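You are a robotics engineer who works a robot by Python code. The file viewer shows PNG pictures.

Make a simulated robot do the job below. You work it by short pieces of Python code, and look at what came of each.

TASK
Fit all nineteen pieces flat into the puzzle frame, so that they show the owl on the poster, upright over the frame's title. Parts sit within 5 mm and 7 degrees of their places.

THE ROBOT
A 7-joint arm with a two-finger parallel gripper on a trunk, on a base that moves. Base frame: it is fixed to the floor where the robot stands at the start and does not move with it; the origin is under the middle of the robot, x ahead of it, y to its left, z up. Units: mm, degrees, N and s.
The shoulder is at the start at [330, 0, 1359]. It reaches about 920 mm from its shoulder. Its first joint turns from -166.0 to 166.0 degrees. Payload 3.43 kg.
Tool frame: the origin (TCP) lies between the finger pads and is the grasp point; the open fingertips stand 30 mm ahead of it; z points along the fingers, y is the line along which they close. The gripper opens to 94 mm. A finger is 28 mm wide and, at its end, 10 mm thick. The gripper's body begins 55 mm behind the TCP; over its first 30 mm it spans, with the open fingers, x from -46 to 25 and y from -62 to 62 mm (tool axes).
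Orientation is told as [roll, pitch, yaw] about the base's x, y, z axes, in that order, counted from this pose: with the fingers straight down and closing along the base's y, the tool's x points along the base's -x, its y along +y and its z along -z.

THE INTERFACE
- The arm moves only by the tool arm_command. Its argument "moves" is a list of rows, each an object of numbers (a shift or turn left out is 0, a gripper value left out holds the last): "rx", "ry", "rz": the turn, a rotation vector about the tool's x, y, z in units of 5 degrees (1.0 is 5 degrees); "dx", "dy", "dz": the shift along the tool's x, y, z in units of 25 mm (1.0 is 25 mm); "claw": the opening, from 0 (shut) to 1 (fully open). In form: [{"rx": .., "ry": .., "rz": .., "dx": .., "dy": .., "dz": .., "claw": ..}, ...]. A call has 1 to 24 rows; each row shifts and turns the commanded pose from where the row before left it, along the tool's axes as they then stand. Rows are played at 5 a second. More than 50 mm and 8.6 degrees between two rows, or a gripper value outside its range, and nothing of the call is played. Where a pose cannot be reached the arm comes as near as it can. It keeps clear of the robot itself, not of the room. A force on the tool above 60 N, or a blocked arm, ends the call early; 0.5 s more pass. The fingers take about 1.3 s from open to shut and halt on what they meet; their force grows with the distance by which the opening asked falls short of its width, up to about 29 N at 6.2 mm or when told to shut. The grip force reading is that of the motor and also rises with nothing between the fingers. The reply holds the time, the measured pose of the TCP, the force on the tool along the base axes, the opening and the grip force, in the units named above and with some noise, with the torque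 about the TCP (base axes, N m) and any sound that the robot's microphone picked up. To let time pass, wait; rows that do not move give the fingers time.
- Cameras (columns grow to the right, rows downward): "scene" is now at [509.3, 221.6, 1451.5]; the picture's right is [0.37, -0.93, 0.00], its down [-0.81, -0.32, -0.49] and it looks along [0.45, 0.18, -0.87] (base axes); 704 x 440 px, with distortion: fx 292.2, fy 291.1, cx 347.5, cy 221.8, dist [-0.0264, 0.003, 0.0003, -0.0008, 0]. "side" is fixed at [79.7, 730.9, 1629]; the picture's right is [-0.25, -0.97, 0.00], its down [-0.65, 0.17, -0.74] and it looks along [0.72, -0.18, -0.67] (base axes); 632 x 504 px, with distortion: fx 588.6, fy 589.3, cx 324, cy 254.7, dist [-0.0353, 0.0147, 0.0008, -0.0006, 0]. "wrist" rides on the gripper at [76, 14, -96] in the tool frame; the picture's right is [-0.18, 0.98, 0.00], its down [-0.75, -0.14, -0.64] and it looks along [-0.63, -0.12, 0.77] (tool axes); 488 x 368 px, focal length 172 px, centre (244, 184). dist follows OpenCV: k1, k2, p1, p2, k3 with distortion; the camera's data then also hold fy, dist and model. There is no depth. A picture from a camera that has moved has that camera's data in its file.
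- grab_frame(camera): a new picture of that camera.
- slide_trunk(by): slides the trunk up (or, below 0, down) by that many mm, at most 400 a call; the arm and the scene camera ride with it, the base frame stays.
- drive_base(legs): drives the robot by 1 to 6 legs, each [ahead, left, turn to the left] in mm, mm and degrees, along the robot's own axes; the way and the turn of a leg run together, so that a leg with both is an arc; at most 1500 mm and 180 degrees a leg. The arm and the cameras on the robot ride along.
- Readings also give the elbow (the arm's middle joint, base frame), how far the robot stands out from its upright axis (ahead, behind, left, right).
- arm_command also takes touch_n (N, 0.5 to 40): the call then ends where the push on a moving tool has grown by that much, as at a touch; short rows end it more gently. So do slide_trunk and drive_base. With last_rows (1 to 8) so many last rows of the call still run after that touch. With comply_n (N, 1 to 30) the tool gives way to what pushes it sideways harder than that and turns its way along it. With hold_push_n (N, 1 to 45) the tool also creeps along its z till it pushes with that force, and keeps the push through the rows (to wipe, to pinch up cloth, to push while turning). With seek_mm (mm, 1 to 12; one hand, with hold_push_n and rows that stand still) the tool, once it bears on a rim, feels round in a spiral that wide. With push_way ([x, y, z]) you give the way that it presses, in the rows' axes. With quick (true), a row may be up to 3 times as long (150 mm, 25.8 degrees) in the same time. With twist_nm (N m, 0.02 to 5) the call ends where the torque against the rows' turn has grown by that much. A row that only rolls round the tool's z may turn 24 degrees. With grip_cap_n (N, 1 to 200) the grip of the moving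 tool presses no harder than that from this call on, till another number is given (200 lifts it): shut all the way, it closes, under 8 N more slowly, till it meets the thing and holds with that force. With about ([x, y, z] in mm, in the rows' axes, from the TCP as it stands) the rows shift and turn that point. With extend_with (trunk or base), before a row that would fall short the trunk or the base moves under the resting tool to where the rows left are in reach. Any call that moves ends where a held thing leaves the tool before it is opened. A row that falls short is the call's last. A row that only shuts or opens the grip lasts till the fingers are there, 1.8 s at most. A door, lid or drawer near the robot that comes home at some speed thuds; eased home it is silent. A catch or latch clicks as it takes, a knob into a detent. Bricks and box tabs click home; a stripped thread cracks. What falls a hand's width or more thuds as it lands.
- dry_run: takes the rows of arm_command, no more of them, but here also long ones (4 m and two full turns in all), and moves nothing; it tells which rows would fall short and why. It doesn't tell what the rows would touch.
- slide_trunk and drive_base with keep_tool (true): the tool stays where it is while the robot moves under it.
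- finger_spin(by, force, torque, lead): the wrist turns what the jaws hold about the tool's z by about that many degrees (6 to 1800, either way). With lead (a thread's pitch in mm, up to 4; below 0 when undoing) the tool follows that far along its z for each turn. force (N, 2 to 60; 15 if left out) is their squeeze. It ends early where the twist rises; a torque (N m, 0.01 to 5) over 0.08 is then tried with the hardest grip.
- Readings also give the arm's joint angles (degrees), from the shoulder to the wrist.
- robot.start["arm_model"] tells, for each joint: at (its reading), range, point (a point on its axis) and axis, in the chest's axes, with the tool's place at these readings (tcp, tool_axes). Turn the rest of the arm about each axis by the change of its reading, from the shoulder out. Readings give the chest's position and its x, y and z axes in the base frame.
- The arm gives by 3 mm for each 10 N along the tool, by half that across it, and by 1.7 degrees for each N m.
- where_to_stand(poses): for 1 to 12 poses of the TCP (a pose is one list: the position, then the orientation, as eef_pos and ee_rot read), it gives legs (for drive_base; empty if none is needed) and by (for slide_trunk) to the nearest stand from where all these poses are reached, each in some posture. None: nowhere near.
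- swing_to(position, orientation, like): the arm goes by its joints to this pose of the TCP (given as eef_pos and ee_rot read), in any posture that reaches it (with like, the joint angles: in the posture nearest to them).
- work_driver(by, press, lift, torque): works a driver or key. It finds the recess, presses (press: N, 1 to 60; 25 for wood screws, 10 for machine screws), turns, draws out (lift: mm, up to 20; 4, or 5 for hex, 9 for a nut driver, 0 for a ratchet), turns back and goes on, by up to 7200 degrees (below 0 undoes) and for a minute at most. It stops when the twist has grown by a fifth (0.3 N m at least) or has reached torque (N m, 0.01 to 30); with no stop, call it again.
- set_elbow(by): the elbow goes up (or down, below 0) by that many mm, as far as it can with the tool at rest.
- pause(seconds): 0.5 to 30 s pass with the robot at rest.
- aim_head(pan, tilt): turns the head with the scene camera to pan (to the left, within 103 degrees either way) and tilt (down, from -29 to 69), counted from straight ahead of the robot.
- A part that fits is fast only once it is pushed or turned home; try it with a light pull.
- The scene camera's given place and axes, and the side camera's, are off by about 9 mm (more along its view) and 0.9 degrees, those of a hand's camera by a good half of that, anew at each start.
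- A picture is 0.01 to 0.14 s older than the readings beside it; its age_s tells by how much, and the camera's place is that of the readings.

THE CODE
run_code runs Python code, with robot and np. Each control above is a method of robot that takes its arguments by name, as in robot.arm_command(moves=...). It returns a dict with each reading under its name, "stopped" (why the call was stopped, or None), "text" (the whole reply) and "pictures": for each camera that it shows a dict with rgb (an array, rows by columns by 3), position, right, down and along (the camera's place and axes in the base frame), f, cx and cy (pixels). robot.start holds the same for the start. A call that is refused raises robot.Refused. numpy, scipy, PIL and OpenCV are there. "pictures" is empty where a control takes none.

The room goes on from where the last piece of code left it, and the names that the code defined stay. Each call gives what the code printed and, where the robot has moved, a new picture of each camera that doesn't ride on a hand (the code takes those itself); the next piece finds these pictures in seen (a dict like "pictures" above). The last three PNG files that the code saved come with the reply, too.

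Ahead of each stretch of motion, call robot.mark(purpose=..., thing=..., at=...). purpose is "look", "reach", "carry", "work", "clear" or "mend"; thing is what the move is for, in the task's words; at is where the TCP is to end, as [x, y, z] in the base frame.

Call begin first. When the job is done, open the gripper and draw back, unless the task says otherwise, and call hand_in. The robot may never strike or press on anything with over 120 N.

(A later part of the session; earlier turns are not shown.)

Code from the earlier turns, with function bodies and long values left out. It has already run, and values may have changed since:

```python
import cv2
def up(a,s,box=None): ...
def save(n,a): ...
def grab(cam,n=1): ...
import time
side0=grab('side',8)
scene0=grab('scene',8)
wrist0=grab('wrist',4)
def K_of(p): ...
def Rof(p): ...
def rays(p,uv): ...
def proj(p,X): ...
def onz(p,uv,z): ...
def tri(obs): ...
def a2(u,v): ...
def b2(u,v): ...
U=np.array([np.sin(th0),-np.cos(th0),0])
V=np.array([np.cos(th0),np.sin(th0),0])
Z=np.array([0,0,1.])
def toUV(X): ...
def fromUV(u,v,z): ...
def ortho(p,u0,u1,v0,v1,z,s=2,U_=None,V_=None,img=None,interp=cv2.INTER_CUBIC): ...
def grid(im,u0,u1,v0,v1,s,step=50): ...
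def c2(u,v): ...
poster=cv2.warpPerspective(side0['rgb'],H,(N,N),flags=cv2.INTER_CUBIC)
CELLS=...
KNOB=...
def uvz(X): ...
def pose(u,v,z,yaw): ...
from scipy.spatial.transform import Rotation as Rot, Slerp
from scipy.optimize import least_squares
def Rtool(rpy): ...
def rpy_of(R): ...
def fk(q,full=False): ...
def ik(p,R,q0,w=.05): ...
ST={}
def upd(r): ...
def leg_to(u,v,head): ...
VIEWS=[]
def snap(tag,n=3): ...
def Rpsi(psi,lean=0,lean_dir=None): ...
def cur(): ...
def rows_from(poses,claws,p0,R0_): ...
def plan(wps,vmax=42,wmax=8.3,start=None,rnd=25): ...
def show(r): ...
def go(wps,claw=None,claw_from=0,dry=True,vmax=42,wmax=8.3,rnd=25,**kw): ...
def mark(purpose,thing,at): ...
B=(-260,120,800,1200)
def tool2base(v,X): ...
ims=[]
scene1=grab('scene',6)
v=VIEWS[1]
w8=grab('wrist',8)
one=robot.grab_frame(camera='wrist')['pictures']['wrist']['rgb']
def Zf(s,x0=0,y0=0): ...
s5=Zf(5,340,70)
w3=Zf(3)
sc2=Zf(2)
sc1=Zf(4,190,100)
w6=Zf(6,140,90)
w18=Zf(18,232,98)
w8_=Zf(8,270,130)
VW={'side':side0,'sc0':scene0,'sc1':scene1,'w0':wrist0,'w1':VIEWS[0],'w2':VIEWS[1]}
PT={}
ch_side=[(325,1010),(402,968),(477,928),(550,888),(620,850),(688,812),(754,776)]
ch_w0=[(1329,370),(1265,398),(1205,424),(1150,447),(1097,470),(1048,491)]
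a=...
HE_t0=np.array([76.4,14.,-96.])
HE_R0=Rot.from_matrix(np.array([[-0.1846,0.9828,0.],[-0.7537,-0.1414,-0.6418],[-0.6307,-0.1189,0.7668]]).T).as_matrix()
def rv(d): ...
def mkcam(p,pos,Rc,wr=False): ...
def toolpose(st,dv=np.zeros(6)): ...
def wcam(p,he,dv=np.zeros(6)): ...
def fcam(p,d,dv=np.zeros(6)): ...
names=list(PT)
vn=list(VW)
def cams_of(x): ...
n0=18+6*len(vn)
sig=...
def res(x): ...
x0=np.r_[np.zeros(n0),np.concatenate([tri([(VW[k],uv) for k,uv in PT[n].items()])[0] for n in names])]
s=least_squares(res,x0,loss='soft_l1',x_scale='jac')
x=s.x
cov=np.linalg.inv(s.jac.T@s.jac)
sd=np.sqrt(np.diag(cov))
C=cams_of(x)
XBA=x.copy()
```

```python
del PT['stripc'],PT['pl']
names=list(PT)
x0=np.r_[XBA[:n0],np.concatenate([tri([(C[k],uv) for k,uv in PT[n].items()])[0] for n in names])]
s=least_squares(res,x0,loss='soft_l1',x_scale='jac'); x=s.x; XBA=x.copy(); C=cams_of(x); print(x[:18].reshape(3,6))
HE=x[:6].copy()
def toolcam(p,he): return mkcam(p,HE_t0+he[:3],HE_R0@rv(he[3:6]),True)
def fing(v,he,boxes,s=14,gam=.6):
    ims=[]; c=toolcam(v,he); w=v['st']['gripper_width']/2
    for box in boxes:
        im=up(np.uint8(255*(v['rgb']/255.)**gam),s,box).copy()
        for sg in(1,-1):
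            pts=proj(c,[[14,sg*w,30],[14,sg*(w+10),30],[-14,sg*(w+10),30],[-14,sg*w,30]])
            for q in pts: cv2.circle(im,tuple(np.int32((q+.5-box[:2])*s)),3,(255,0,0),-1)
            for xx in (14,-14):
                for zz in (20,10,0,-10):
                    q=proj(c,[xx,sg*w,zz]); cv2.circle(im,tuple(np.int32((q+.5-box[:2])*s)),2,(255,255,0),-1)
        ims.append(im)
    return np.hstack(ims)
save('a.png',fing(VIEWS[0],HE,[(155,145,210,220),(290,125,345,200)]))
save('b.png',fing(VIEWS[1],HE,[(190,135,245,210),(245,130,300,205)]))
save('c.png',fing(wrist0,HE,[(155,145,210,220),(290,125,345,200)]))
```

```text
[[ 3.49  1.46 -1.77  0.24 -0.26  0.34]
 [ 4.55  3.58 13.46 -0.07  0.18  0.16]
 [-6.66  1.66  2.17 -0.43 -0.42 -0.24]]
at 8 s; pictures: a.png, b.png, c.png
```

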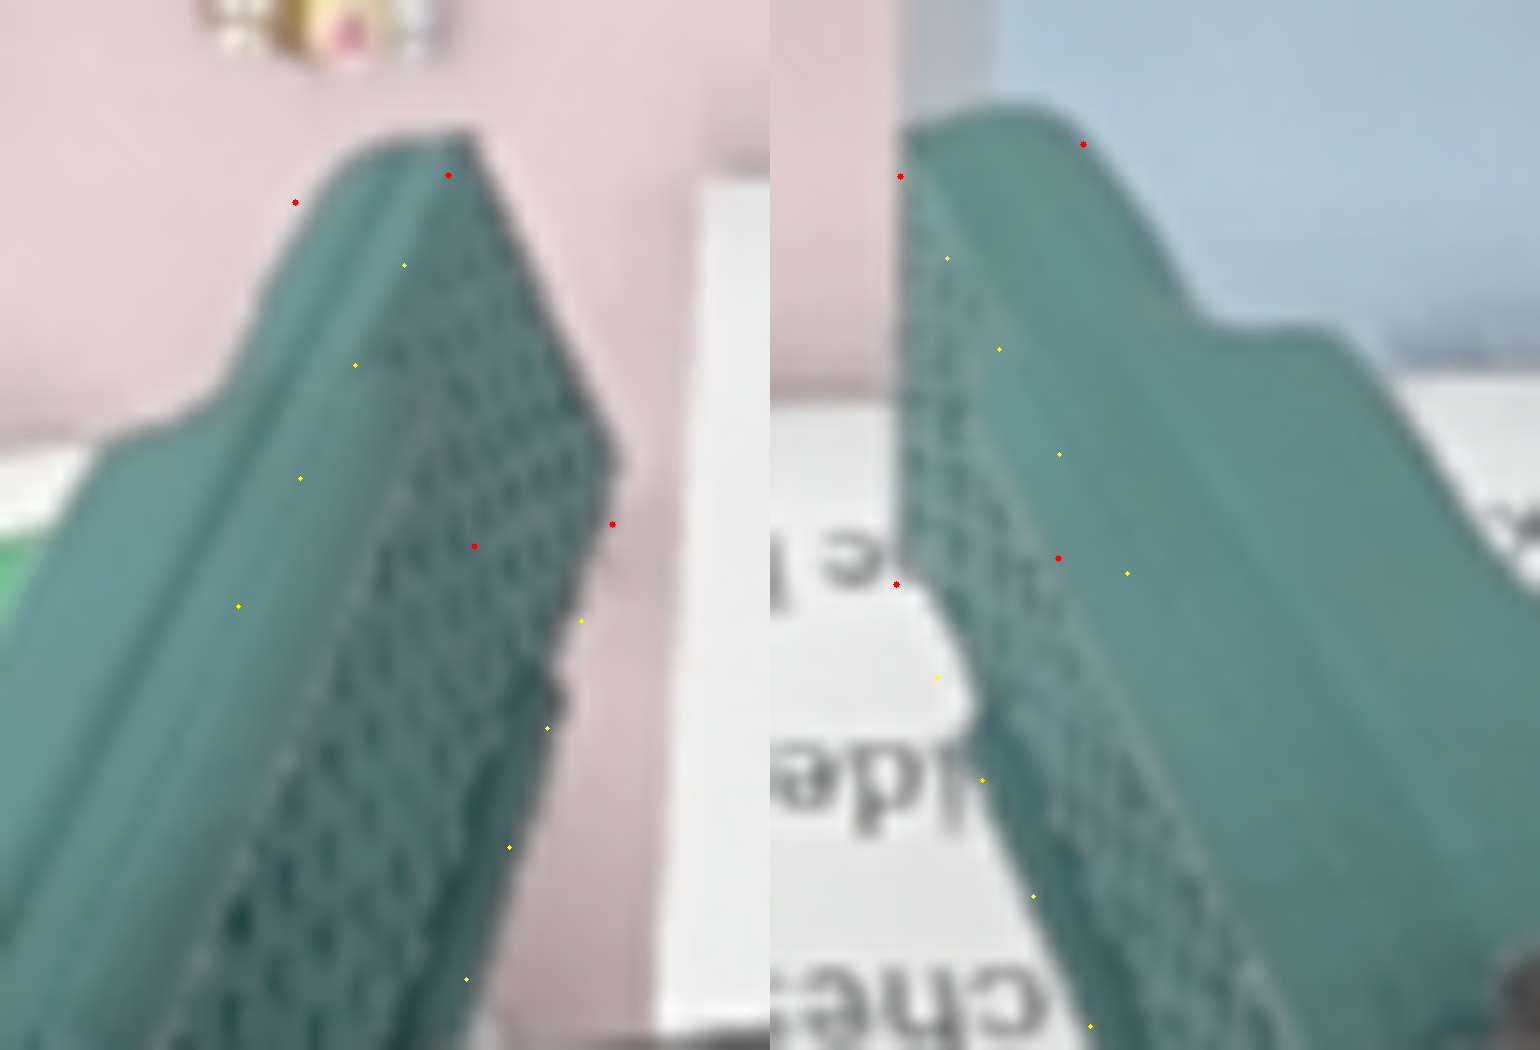

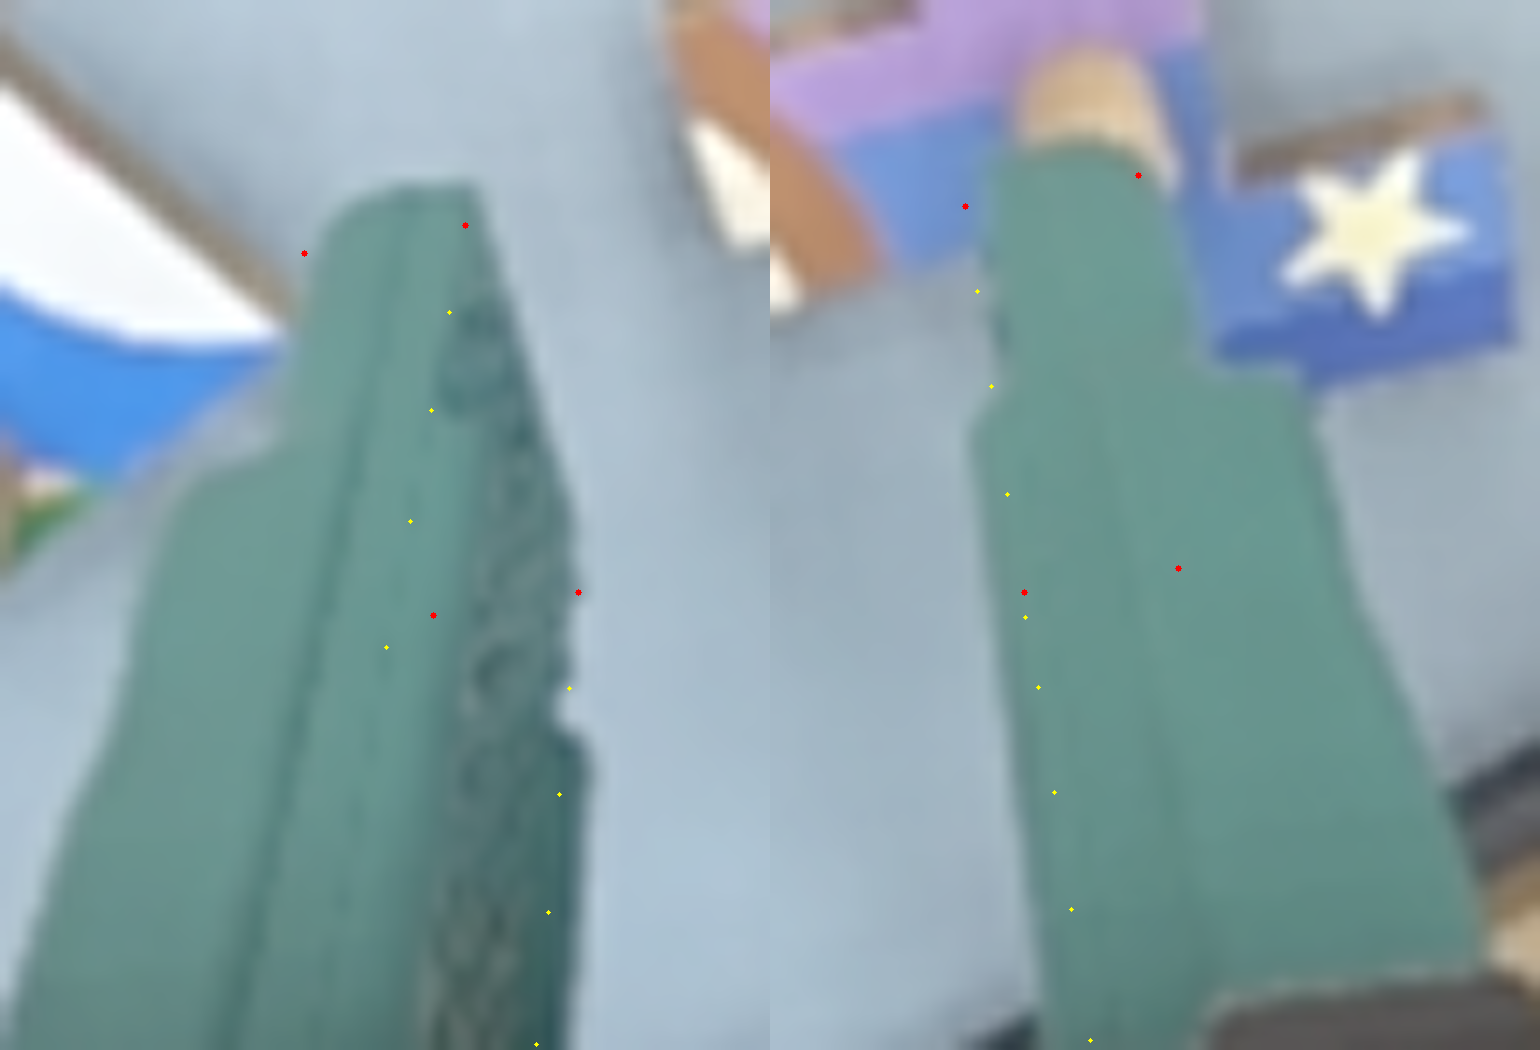

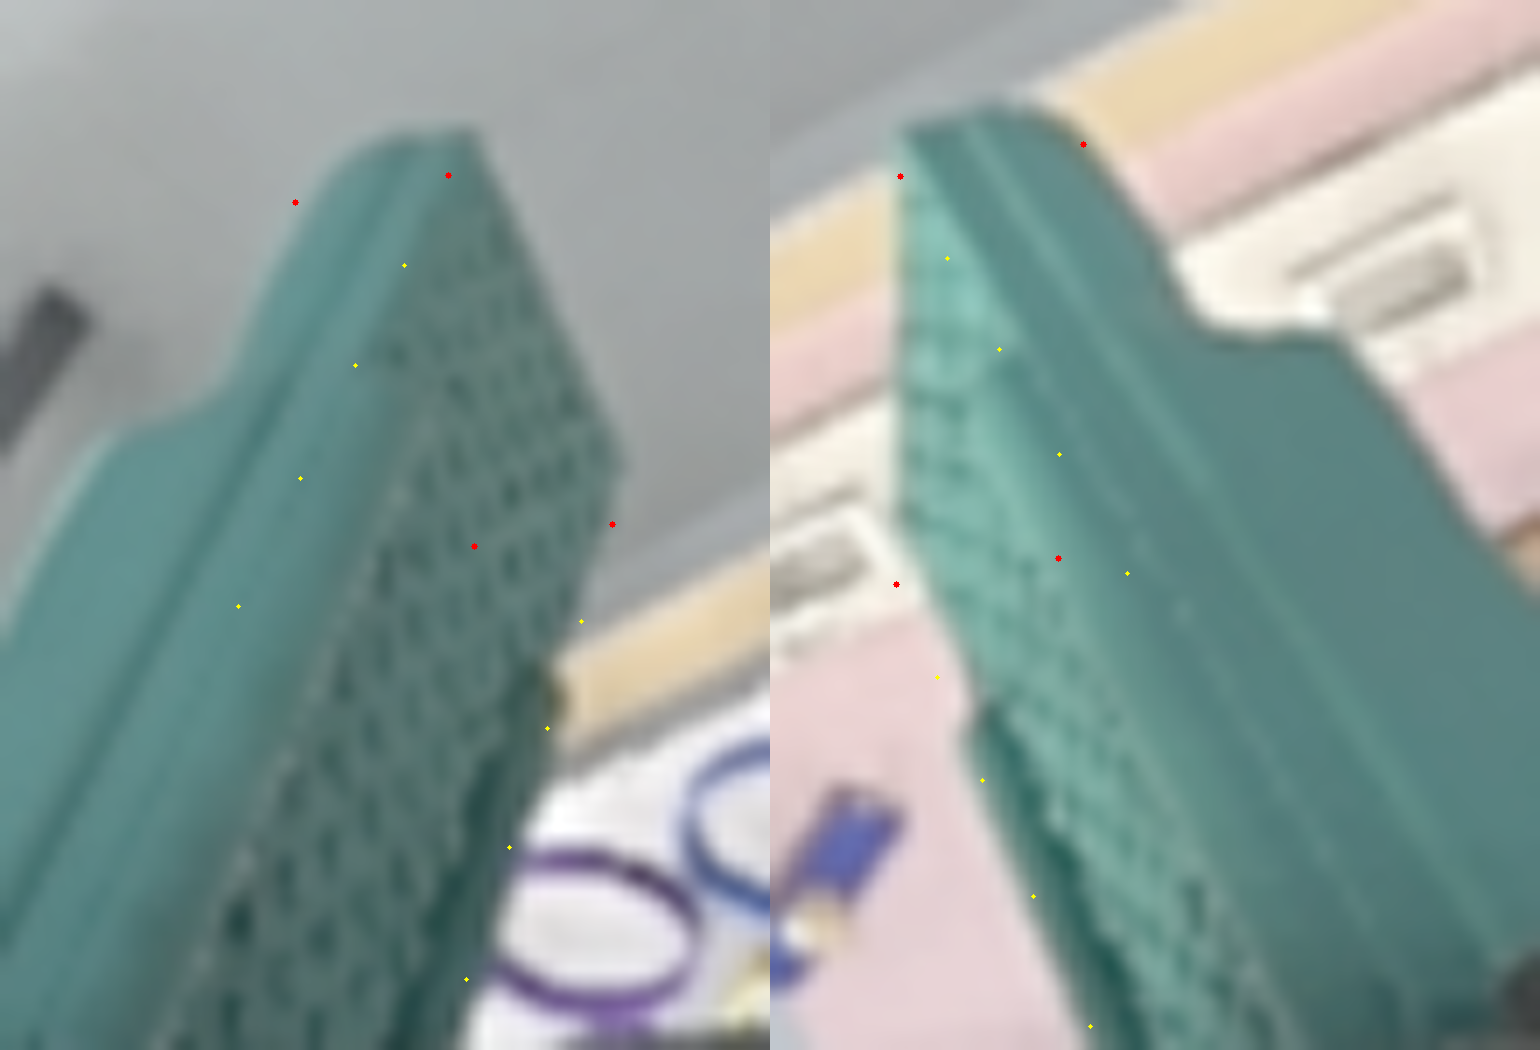

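```python
L14=Zf(14,155,145); R14=Zf(14,290-55,125); L30=Zf(14,190,135); R30=Zf(14,245-55,130)
FOBS=[((1,-46.95),L14(470,124)),((-1,-46.95),L14(623,458)),((1,46.95),R14(898,127)),((-1,46.95),R14(897,522)),((1,-14.95),L30(475,180)),((-1,-14.95),L30(578,520)),((1,14.95),R30(988,158))]
def fres(he,hx,dw=0):
    c=toolcam(wrist0,he)
    return np.concatenate([proj(c,[sx*hx,y+np.sign(y)*dw,30])-uv for (sx,y),uv in FOBS])
def res2(x): return np.r_[res(x[:-2]),fres(x[:6],x[-2],x[-1])/.3,x[-1]/.2]
s=least_squares(res2,np.r_[XBA,13,0],loss='soft_l1',x_scale='jac'); x=s.x[:-2]
cov=np.linalg.inv(s.jac.T@s.jac); sd=np.sqrt(np.diag(cov))
print(x[:18].reshape(3,6),sd[:6],s.x[-2:],fres(x[:6],*s.x[-2:]))
XBA=x.copy(); C=cams_of(x); HE=x[:6].copy(); SD=x[6:12].copy(); SC=x[12:18].copy()
for j,n in enumerate(names):
    if n[:2]!='ch': print(n,uvz(x[n0+3*j:n0+3*j+3]),sd[n0+3*j+2].round(1))
zt=np.mean([x[n0+3*names.index(n)+2] for n in ('starL','Tleaf','Uleaf')]); print(zt)
B=(-570,-30,790,1470)
save('a.png',grid(ortho(C['side'],*B,zt,2),*B,2))
B=(-230,-20,820,1060)
save('b.png',grid(ortho(C['w2'],*B,zt,6),*B,6,20))
```

```text
[[ 2.78  0.62 -7.2   0.22 -0.21  0.34]
 [ 4.31 -0.17 10.23 -0.04  0.16  0.18]
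 [-6.72 -1.15 -2.2  -0.38 -0.4  -0.23]] [0.75 0.38 0.88 0.16 0.12 0.1 ] [13.41  0.57] [ 0.09  0.15 -0.04  0.06  0.11  0.13 -0.1  -0.44  0.03 -0.17  0.12  0.52 -0.55 -0.06]
starL [-127.7  889.1  784.7] 1.4
sqstar [ 164.5 1094.4  784.6] 1.4
Tleaf [-244.2 1119.9  784.8] 1.4
Uleaf [ -77.7 1017.8  784.9] 1.4
Ucorner [ -48.8 1025.6  784.4] 1.4
oTR [-195.  1043.7  789.5] 1.5
oBR [-194.8  835.   788.8] 1.4
iBR [-208.8  848.5  789.4] 1.4
iBL [-389.2  849.8  788. ] 1.5
oTL [-403.2 1044.   789.8] 1.8
iTL [-389.4 1029.8  788.1] 2.1
cBL [-266.2 1242.6  782.4] 1.8
cBR [ 149.5 1183.4  782.1] 2.1
fw [ 293.  1223.8  804.5] 2.8
fr [ 353.1 1223.5  803.8] 2.9
fy [ 418.1 1223.1  804.6] 2.6
fp [ 484.1 1223.8  803.5] 2.6
pr [ 413.2 1302.5  937.4] 2.1
mo [ 476.4 1325.   980.2] 1.9
star2 [-489.3  977.2  784.7] 1.4
pup [-365.8 1121.2  784.7] 1.4
yfl [-450.7 1013.4  784.7] 1.4
rfl [-502.7 1380.5  784.7] 1.5
pk [-323.4 1414.3  784.8] 1.5
784.7972092372785
at 8 s; pictures: a.png, b.png
```

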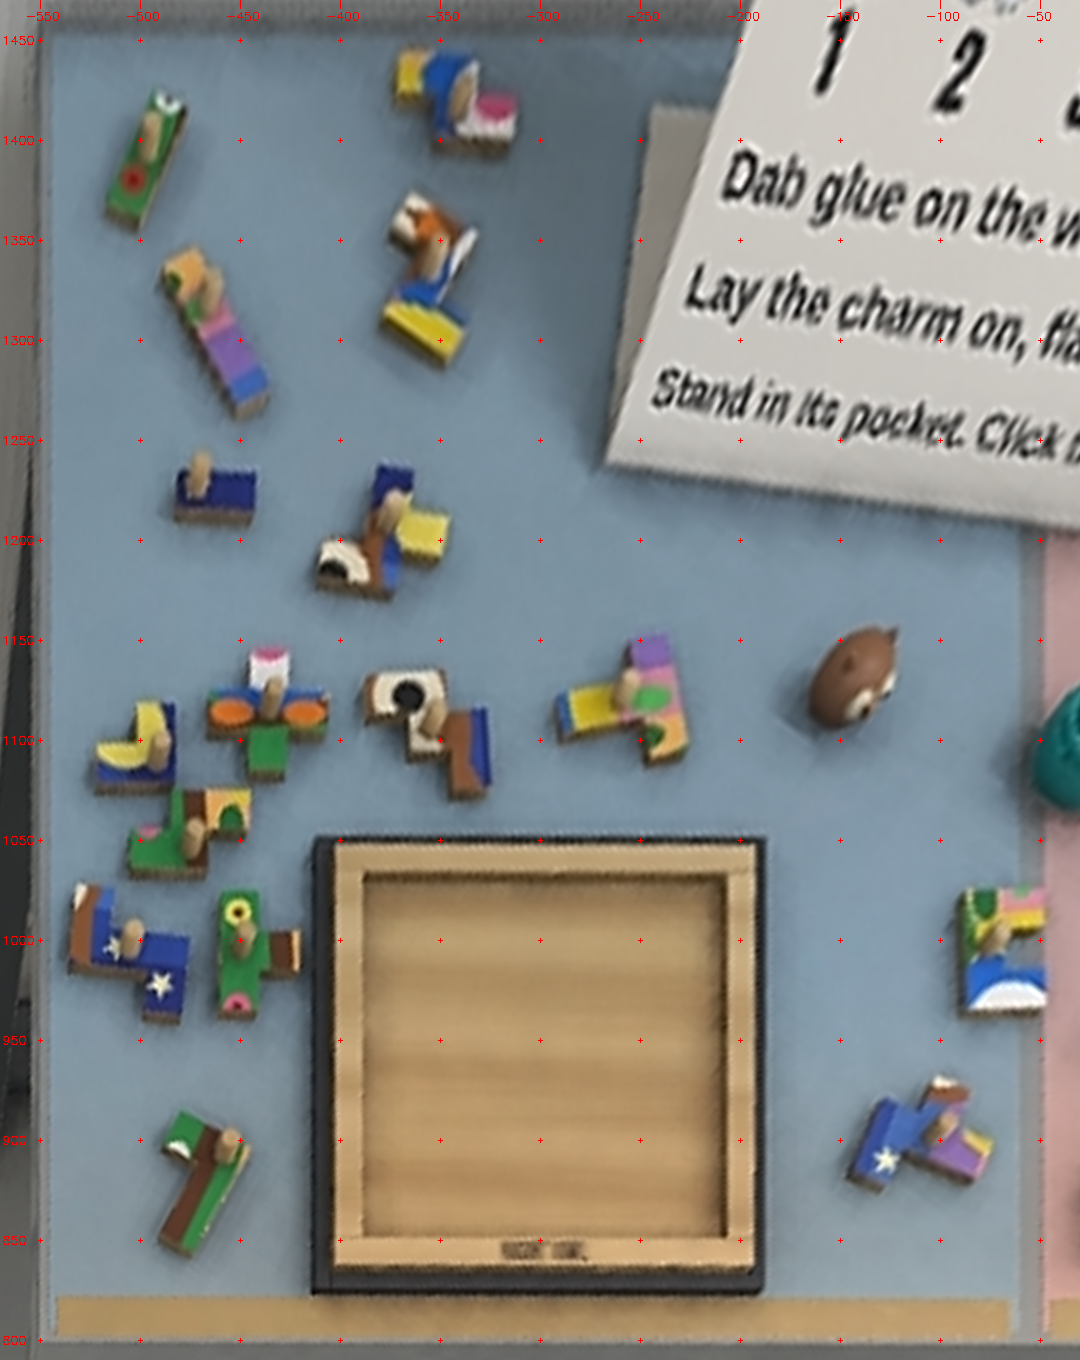

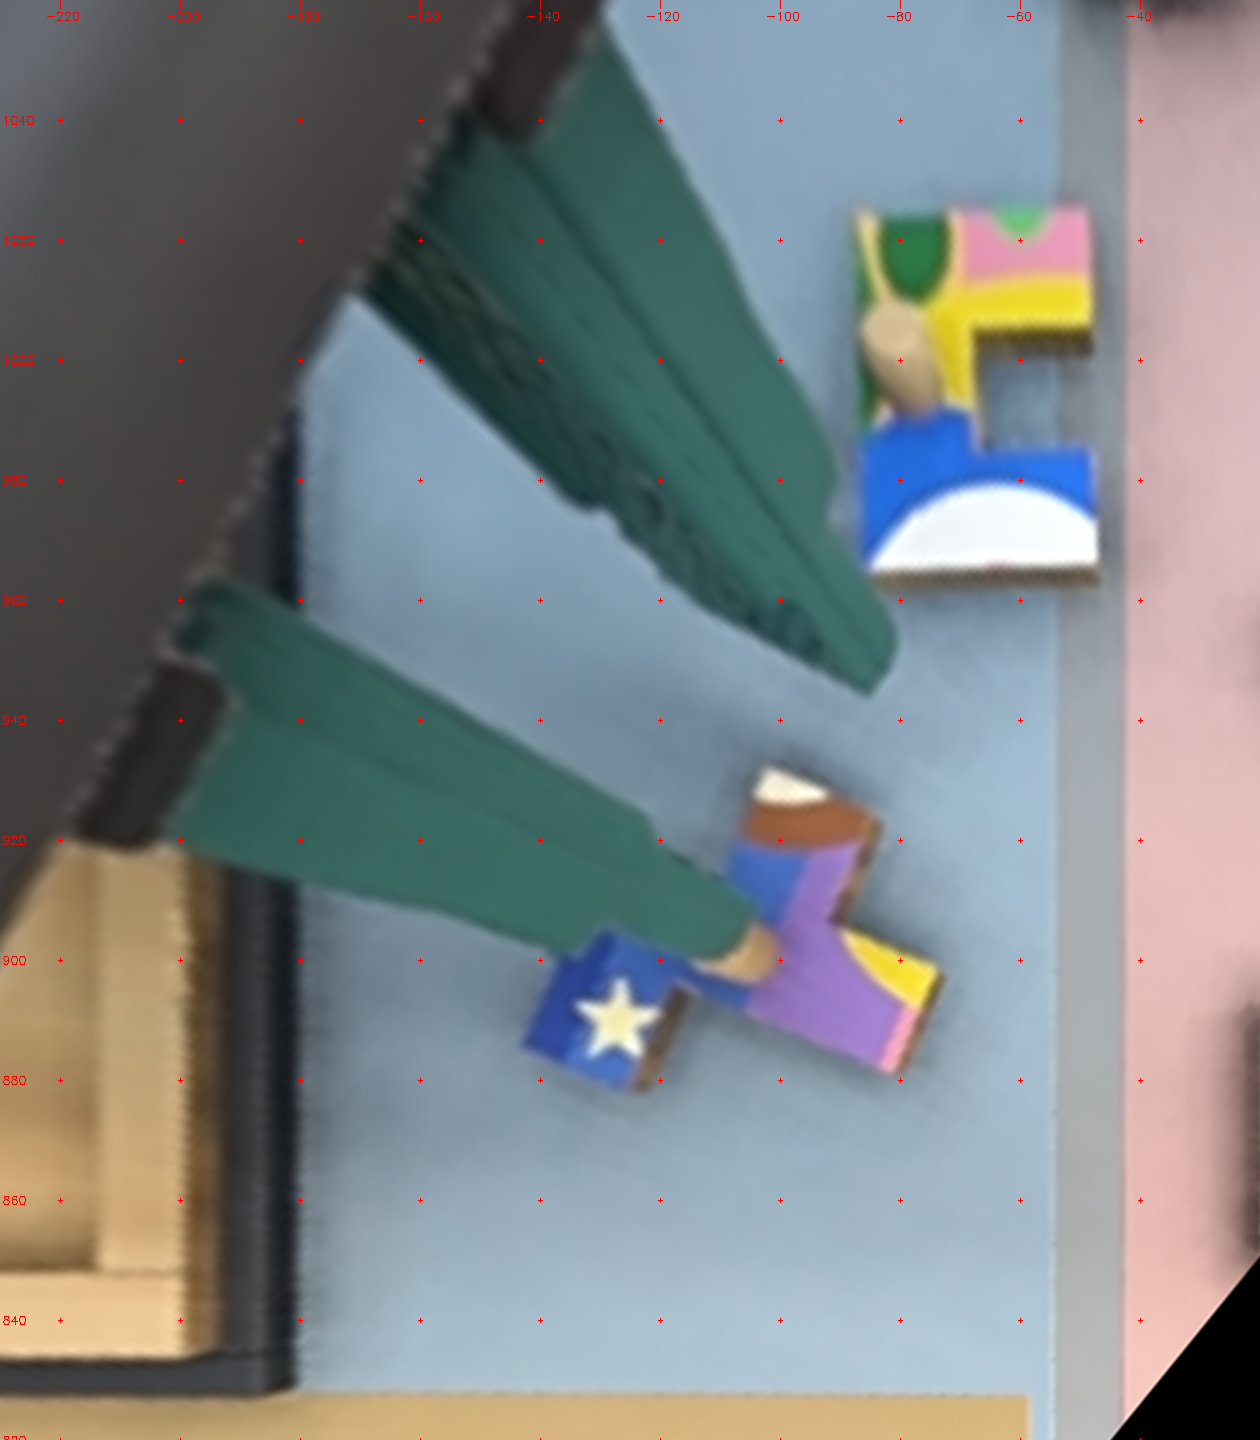

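```python
src_=r'''
from scipy.special import ndtr
M_=np.array([U,V,Z])
G=dict(pitch=20.,inset=.45,thick=6.,kr=5.,kh=15.,zt=784.8,fi=90.4,fo=104.4,fz=789.3,fd=6.5,fod=5.)
def outline_cells(name):
    kr_,kc_=KNOB[name]; cs={(c-kc_,kr_-r) for r,c in CELLS[name]}; E={}
    for x,y in cs:
        if (x,y-1) not in cs: E[(x,y)]=(x+1,y)
        if (x+1,y) not in cs: E[(x+1,y)]=(x+1,y+1)
        if (x,y+1) not in cs: E[(x+1,y+1)]=(x,y+1)
        if (x-1,y) not in cs: E[(x,y+1)]=(x,y)
    p=min(E); L=[p]
    while E[L[-1]]!=p: L.append(E[L[-1]])
    L=np.array(L,float)-.5; a=L-np.roll(L,1,0); b=np.roll(L,-1,0)-L
    k=np.abs(a[:,0]*b[:,1]-a[:,1]*b[:,0])>0
    inw=np.c_[-a[:,1],a[:,0]]+np.c_[-b[:,1],b[:,0]]
    return L[k],inw[k]
OUT={n:outline_cells(n) for n in CELLS}
SQ=np.array([[-1,-1],[1,-1],[1,1],[-1,1.]])
def poly(name,g=None):
    g=g or G; L,i=OUT[name]; return L*g['pitch']+i*g['inset']
def edges_of(name,g=None):
    g=g or G
    if name=='frame':
        a=SQ[::-1]*g['fi']; b=SQ*g['fo']
        return np.r_[a,b],np.r_[np.roll(a,-1,0),np.roll(b,-1,0)],np.r_[[g['fd']]*4,[g['fod']]*4]
    a=poly(name,g); return a,np.roll(a,-1,0),np.full(len(a),g['thick'])
def Rz(d):
    c,s=np.cos(np.radians(d)),np.sin(np.radians(d)); return np.array([[c,-s,0],[s,c,0],[0,0,1.]])
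def T_of(p):
    R=Rz(p[3])
    if len(p)>4: R=rv([p[4],p[5],0])@R
    return R,np.array(p[:3],float)
def camW(c):
    d=dict(c)
    for k in('position','right','down','along'): d[k]=M_@np.array(c[k])
    return d
def xf(T,X): return np.asarray(X,float)@T[0].T+T[1]
BODY=np.array([[60,370],[72,335],[116,268],[121,240],[124,228],[137,224],[349,197],[352,197],[379,250],[385,250],[440,350],[446,370]],float)
def grip_polys(p,he):
    c=toolcam(p,he); w=p['st']['gripper_width']/2; out=[BODY]
    for sg in(1,-1):
        for secs in ([(30,13.6,.3,9.5),(27,13.6,.3,11),(9,14,.3,11)],[(10,15,-.3,17),(-10,15,-.3,19),(-50,15,-.3,21)],[(-35,17,3,21),(-55,17,3,21)]):
            P=[[sx*hx,sg*(w+yy),z] for z,hx,y0,y1 in secs for sx in(1,-1) for yy in(y0,y1)]
            out.append(cv2.convexHull(proj(c,P).astype(np.float32))[:,0])
    return out
SS=4
def idmap(c,objs,extra=()):
    h,w=c['rgb'].shape[:2]; im=np.zeros((h*SS,w*SS),np.uint16); F=[]; cp=c['position']
    def add(key,X,i):
        if ((X-cp)@c['along']).min()<15:
            return
        F.append((key,proj(c,X),i))
    for oi,(n,T) in enumerate(objs.items()):
        a,b,dep=edges_of(n); base=100*(oi+1); z=T[1][2]; lev=round(z/2.5)
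        for j in range(len(a)):
            d=b[j]-a[j]; nn=T[0]@np.r_[d[1],-d[0],0]
            if nn@(cp-xf(T,np.r_[a[j],0]))<=0: continue
            ns=6 if n=='frame' else 1
            for k in range(ns):
                A=a[j]+d*k/ns; B_=a[j]+d*(k+1)/ns
                X=xf(T,[[*A,0],[*B_,0],[*B_,-dep[j]],[*A,-dep[j]]]); add((z-3,-np.linalg.norm(X.mean(0)-cp)),X,base+1+j)
        if n=='frame':
            for j in range(4):
                k=(j+1)%4
                for s in range(6):
                    q=lambda r,t:[*(r*(SQ[j]*(1-t/6)+SQ[k]*t/6)),0]
                    add((z,0),xf(T,[q(G['fi'],s),q(G['fi'],s+1),q(G['fo'],s+1),q(G['fo'],s)]),base)
        else:
            add((z,0),xf(T,np.c_[a,np.zeros(len(a))]),base)
            t=np.linspace(0,2*np.pi,16,endpoint=False); cc=np.c_[np.cos(t),np.sin(t)]*(G['kr']+.3)
            X=xf(T,np.r_[np.c_[cc,0*t],np.c_[cc,0*t+G['kh']+.5]])
            if ((X-cp)@c['along']).min()>15: F.append(((z+G['kh']*.9,0),cv2.convexHull(proj(c,X).astype(np.float32))[:,0],base+99))
    F.sort(key=lambda f:f[0])
    for _,q,i in F+[(0,e,1) for e in extra]:
        if np.abs(q).max()<5000: cv2.fillPoly(im,[np.int32(np.round(((q+.5)*SS-.5)*16))],int(i),shift=4)
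    return im
PSF=dict(s1=.62,s2=1.4,a=.25,sc=1.0)
def Sedge(d,chroma=False):
    if chroma: return ndtr(d/PSF['sc'])
    return (1+PSF['a'])*ndtr(d/PSF['s1'])-PSF['a']*ndtr(d/PSF['s2'])
YCC=np.array([[.299,.587,.114],[-.169,-.331,.5],[.5,-.419,-.081]])
SIDEC=YCC@np.array([112,88,62.])
def measure(c,objs,which,extra=(),rng=1.5,seg=4.5,hw=2.6,minpx=.0,dbg=None):
    im=idmap(c,objs,extra); img=c.get('f32',c['rgb']).astype(np.float32)@YCC.T.astype(np.float32); h,w=img.shape[:2]
    ids=im[SS//2::SS,SS//2::SS]; out=[]; cp=c['position']; ds=np.arange(-rng,rng+.01,.1); names_=list(objs)
    rad=int(1.4*SS); ker=cv2.getStructuringElement(cv2.MORPH_ELLIPSE,(2*rad+1,2*rad+1))
    for n in which:
        T=objs[n]; base=100*(names_.index(n)+1); a,b,dep=edges_of(n)
        for j in range(len(a)):
            d=b[j]-a[j]; L=np.linalg.norm(d); e=d/L; nl=np.array([e[1],-e[0],0])
            ts=np.linspace(0,1,41); X=xf(T,np.c_[a[j]+ts[:,None]*d,0*ts]); okz=((X-cp)@c['along'])>30
            if okz.sum()<3: continue
            ts=ts[okz]; q=proj(c,X[okz]); ins=(q[:,0]>-20)&(q[:,0]<w+20)&(q[:,1]>-20)&(q[:,1]<h+20)
            if ins.sum()<3: continue
            ts=ts[ins]; q=q[ins]; sl=np.r_[0,np.cumsum(np.linalg.norm(np.diff(q,axis=0),axis=1))]
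            mg=1.3; Lp=sl[-1]-2*mg
            if Lp<3: continue
            k=max(1,int(round(Lp/seg))); half=Lp/k/2
            for t in np.interp(mg+(np.arange(k)+.5)*Lp/k,sl,ts):
                Xl=np.r_[a[j]+t*d,0]; Q=proj(c,xf(T,[Xl,Xl+np.r_[e,0]*.5,Xl+nl*.5,Xl-[0,0,dep[j]]]))
                p0=Q[0]
                if not(5<p0[0]<w-6 and 5<p0[1]<h-6): continue
                tg=Q[1]-p0; tg/=np.linalg.norm(tg); nn=np.array([tg[1],-tg[0]])
                if nn@(Q[2]-p0)<0: nn=-nn
                ppm=nn@(Q[2]-p0)*2
                if ppm<minpx: continue
                ws=nn@(Q[3]-p0); jobs=[]
                if ws>5.0: jobs=[(0,p0,0.,2),(1,Q[3],0.,2)]
                elif ws>.15: jobs=[(0,p0,ws,3)]
                else: jobs=[(0,p0,0.,2)]
                for bot,pc,wd,nlay in jobs:
                    R_=int(half+wd+hw+3); x0,y0=int(pc[0])-R_,int(pc[1])-R_; x1,y1=x0+2*R_+2,y0+2*R_+2
                    x0,y0,x1,y1=max(x0,1),max(y0,1),min(x1,w-1),min(y1,h-1)
                    if x1-x0<5 or y1-y0<5: continue
                    xx,yy=np.meshgrid(np.arange(x0,x1),np.arange(y0,y1)); dx,dy=xx-pc[0],yy-pc[1]
                    dd=dx*nn[0]+dy*nn[1]; al=dx*tg[0]+dy*tg[1]
                    sub=im[y0*SS:y1*SS,x0*SS:x1*SS]
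                    bad=((sub!=0)&(sub!=base)&(sub!=base+1+j)).astype(np.uint8)
                    bad=cv2.dilate(bad,ker)[SS//2::SS,SS//2::SS]>0; idl=ids[y0:y1,x0:x1]
                    if bot: good=np.where(dd<-.6,idl==base+1+j,np.where(dd>.6,idl==0,True))
                    elif ws>5: good=np.where(dd<-.6,idl==base,np.where(dd>.6,idl==base+1+j,True))
                    else: good=np.where(dd<-.6,idl==base,np.where(dd>wd+.6,idl==0,np.where((dd>.6)&(dd<wd-.6),idl==base+1+j,True)))
                    band=(np.abs(al)<=half)&(dd>-hw)&(dd<wd+hw); m=band&good&~bad
                    if nlay==3 and wd>2.6 and (m&(dd>wd+1)).sum()<3:
                        m&=dd<wd-1; nlay=2; wd=0.
                    if (m&(dd<-1.1)).sum()<3 or (m&(dd>wd+1.1)).sum()<3 or (m&(np.abs(dd)<1)).sum()<4: continue
                    D=dd[m][None]-ds[:,None]; I=img[y0:y1,x0:x1][m]; tot=0
                    for ch,wt in((0,1.),(1,.8),(2,.8)):
                        S0=Sedge(D,ch>0); S1=Sedge(D-wd,ch>0)
                        cols=[1-S0,S1,S1*(D-wd-1)/3]; pri=[(0,0),(0,0),(0,.25 if ch==0 else 1.)]
                        if nlay==3: cols.append(S0-S1); pri.append(((SIDEC[ch] if n!='frame' else (YCC@[140,108,62])[ch]),.15 if ch==0 else .5))
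                        A=np.stack(cols,-1); mu=np.array([p[0] for p in pri]); lam=np.array([p[1] for p in pri])**2
                        AtA=np.einsum('dni,dnj->dij',A,A)+np.diag(lam+1e-4); y=I[:,ch]; mu=mu+np.where(lam==0,y.mean(),0)
                        r0=y[None]-A@mu; co=np.linalg.solve(AtA,np.einsum('dni,dn->di',A,r0)[...,None])[...,0]
                        tot=tot+wt**2*(((r0-np.einsum('dni,di->dn',A,co))**2).sum(1)+(co**2*lam).sum(1))
                    i=int(np.argmin(tot))
                    if i<2 or i>len(ds)-3: continue
                    cu=(tot[i-2]+tot[i+2]-2*tot[i])/.08; c1=(tot[i-1]+tot[i+1]-2*tot[i])
                    if cu<=0 or c1<=0: continue
                    dl=ds[i]+.05*(tot[i-1]-tot[i+1])/c1; var=tot[i]/(m.sum()*1.5)+1.5
                    sg=np.hypot(2.0*np.sqrt(var/cu),.07)
                    if sg>.7: continue
                    out.append((n,j,t,bot,*(pc+dl*nn),*nn,sg,dl,ppm,ws,tot[i]/m.sum()))
    res={}
    for n in which:
        A=np.array([o[1:] for o in out if o[0]==n])
        if len(A): res[n]=A
    return res
def edge_res(c,n,T,A,g=None):
    a,b,dep=edges_of(n,g); j=A[:,0].astype(int); t=A[:,1:2]
    X=np.c_[a[j]*(1-t)+b[j]*t,-dep[j]*A[:,2]]
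    return ((proj(c,xf(T,X))-A[:,3:5])*A[:,5:7]).sum(1)
def draw(c,objs,meas=None,box=None,s=8,extra=()):
    box=box or (0,0,c['rgb'].shape[1],c['rgb'].shape[0]); im=up(c['rgb'],s,box).copy()
    f=lambda q:np.int32(np.round(((np.array(q)+.5-box[:2])*s-.5)*16))
    for n,T in objs.items():
        a,b,dep=edges_of(n)
        for j in range(len(a)):
            ts=np.linspace(0,1,12)[:,None]; X=xf(T,np.c_[a[j]*(1-ts)+b[j]*ts,0*ts]); k=((X-c['position'])@c['along'])>30
            if k.sum()>1: cv2.polylines(im,[f(proj(c,X[k]))],False,(255,0,0),1,cv2.LINE_AA,4)
        if n!='frame':
            t=np.linspace(0,2*np.pi,24)
            for z in(0,G['kh']):
                X=xf(T,np.c_[np.cos(t)*G['kr'],np.sin(t)*G['kr'],0*t+z])
                if ((X-c['position'])@c['along']).min()>30: cv2.polylines(im,[f(proj(c,X))],False,(255,0,255),1,cv2.LINE_AA,4)
    for e in extra: cv2.polylines(im,[f(e)],True,(0,255,255),1,cv2.LINE_AA,4)
    for n,A in (meas or {}).items():
        for o in A: cv2.circle(im,tuple(f(o[3:5])),40,(0,255,0) if o[7]<.2 else (255,255,0),-1,cv2.LINE_AA,4)
    return im
def boxof(c,objs,names,pad=12):
    q=np.concatenate([proj(c,xf(objs[n],np.c_[poly(n),np.zeros(len(poly(n)))])) for n in names]); h,w=c['rgb'].shape[:2]
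    return (int(max(q[:,0].min()-pad,0)),int(max(q[:,1].min()-pad,0)),int(min(q[:,0].max()+pad,w)),int(min(q[:,1].max()+pad,h)))
'''
open('est.py','w').write(src_); exec(src_)
POS=dict(red=(-497.5,1394,-113),chest=(-342,1413,177),beak=(-354,1335,58),strip=(-469,1316,-152),dom=(-472,1225,180),eyeR=(-375.5,1208,-5),T=(-259,1118,9),feet=(-436,1115,0),eyeL=(-356,1104,-88),moon=(-492.5,1088,-90),leaf=(-475.5,1046,-90),stars=(-505,996,178),flow=(-450.5,995,-90),branch=(-457,893,-118),U=(-77.4,995,-88.7),starL=(-105,901,64),sq=(147,1103,92),L=(403,978,-140))
POS={k:np.array([v[0],v[1],G['zt'],v[2]]) for k,v in POS.items()}
POS['frame']=np.array([-299,939.5,G['fz'],-.1])
# coarse search with the poster as texture
def tex_template(n,s=1.):
    kr_,kc_=KNOB[n]; g=np.arange(-58,58.1,1/s); xx,yy=np.meshgrid(g,g)
    P=np.c_[xx.ravel(),yy.ravel()]; pl=poly(n).astype(np.float32)
    d=np.array([cv2.pointPolygonTest(pl,(float(a),float(b)),True) for a,b in P])
    k=(d>.5)&(np.hypot(*P.T)>6); Pk=P[k]
    px=((Pk[:,0]/20+kc_+.5)*100*.988).astype(np.float32); py=((kr_+.5-Pk[:,1]/20)*100*.997).astype(np.float32)
    col=cv2.remap(poster,px[None],py[None],cv2.INTER_LINEAR)[0].astype(float)
    return Pk,col
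TEX={n:tex_template(n,.7) for n in CELLS}
def coarse(c,n,p,rxy=6,rth=10,step=1.,sth=2.,mask=None):
    Pk,col=TEX[n]; best=[]; img=c['rgb'].astype(np.float32); g=np.arange(-rxy,rxy+.01,step); off=np.array([(a,b,0) for a in g for b in g])
    for th in p[3]+np.arange(-rth,rth+.01,sth):
        X=np.c_[Pk,np.zeros(len(Pk))]@Rz(th).T+p[:3]
        q=proj(c,X[None]+off[:,None]).astype(np.float32); I=cv2.remap(img,q[...,0],q[...,1],cv2.INTER_LINEAR)
        gain=np.clip(np.median((I*col).sum(-1)/(col*col).sum(-1),axis=1),.55,1.25)
        e=np.minimum(np.linalg.norm(I/gain[:,None,None]-col,axis=-1),110)
        if mask is not None: e=np.where(cv2.remap(mask,q[...,0],q[...,1],cv2.INTER_NEAREST)>0,55,e)
        e=e.mean(1); i=e.argmin(); best.append((e[i],np.r_[p[:3]+off[i],th]))
    return min(best,key=lambda b:b[0])
CW={k:camW(v) for k,v in C.items()}
for n in list(POS):
    if n=='frame': continue
    e,p=coarse(CW['side'],n,POS[n],rxy=10 if n in('L','sq') else 5); print(n,round(e,1),p); POS[n]=p
objs={n:T_of(p) for n,p in POS.items()}
save('a.png',draw(CW['side'],objs,None,(70,195,420,450),4))
ex=grip_polys(VW['w2'],HE); t=time.time(); m=measure(CW['w2'],objs,['U','starL','frame'],ex,rng=2.5); print(time.time()-t)
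save('b.png',draw(CW['w2'],objs,m,(145,95,400,255),6,ex))
save('c.png',draw(CW['side'],objs,None,(390,180,550,240),8))
```

```text
red 39.7 [-495.5 1393.   784.8 -115. ]
chest 47.1 [-342.  1413.   784.8  175. ]
beak 40.5 [-355.  1334.   784.8   58. ]
strip 24.0 [-466.  1315.   784.8 -150. ]
dom 33.2 [-471.  1226.   784.8  176. ]
eyeR 33.5 [-376.5 1207.   784.8   -9. ]
T 26.9 [-261.  1119.   784.8   11. ]
feet 30.5 [-436.  1116.   784.8   -2. ]
eyeL 30.6 [-355.  1105.   784.8  -86. ]
moon 37.6 [-492.5 1089.   784.8  -90. ]
leaf 26.2 [-474.5 1046.   784.8  -90. ]
stars 23.2 [-506.   995.   784.8  174. ]
flow 24.8 [-449.5  996.   784.8  -90. ]
branch 17.2 [-457.   892.   784.8 -120. ]
U 32.5 [-76.4 995.  784.8 -88.7]
starL 33.0 [-105.   902.   784.8   66. ]
sq 30.6 [ 149.  1100.   784.8   84. ]
L 66.6 [ 407.   968.   784.8 -150. ]
0.34563207626342773
at 8 s; pictures: a.png, b.png, c.png
```

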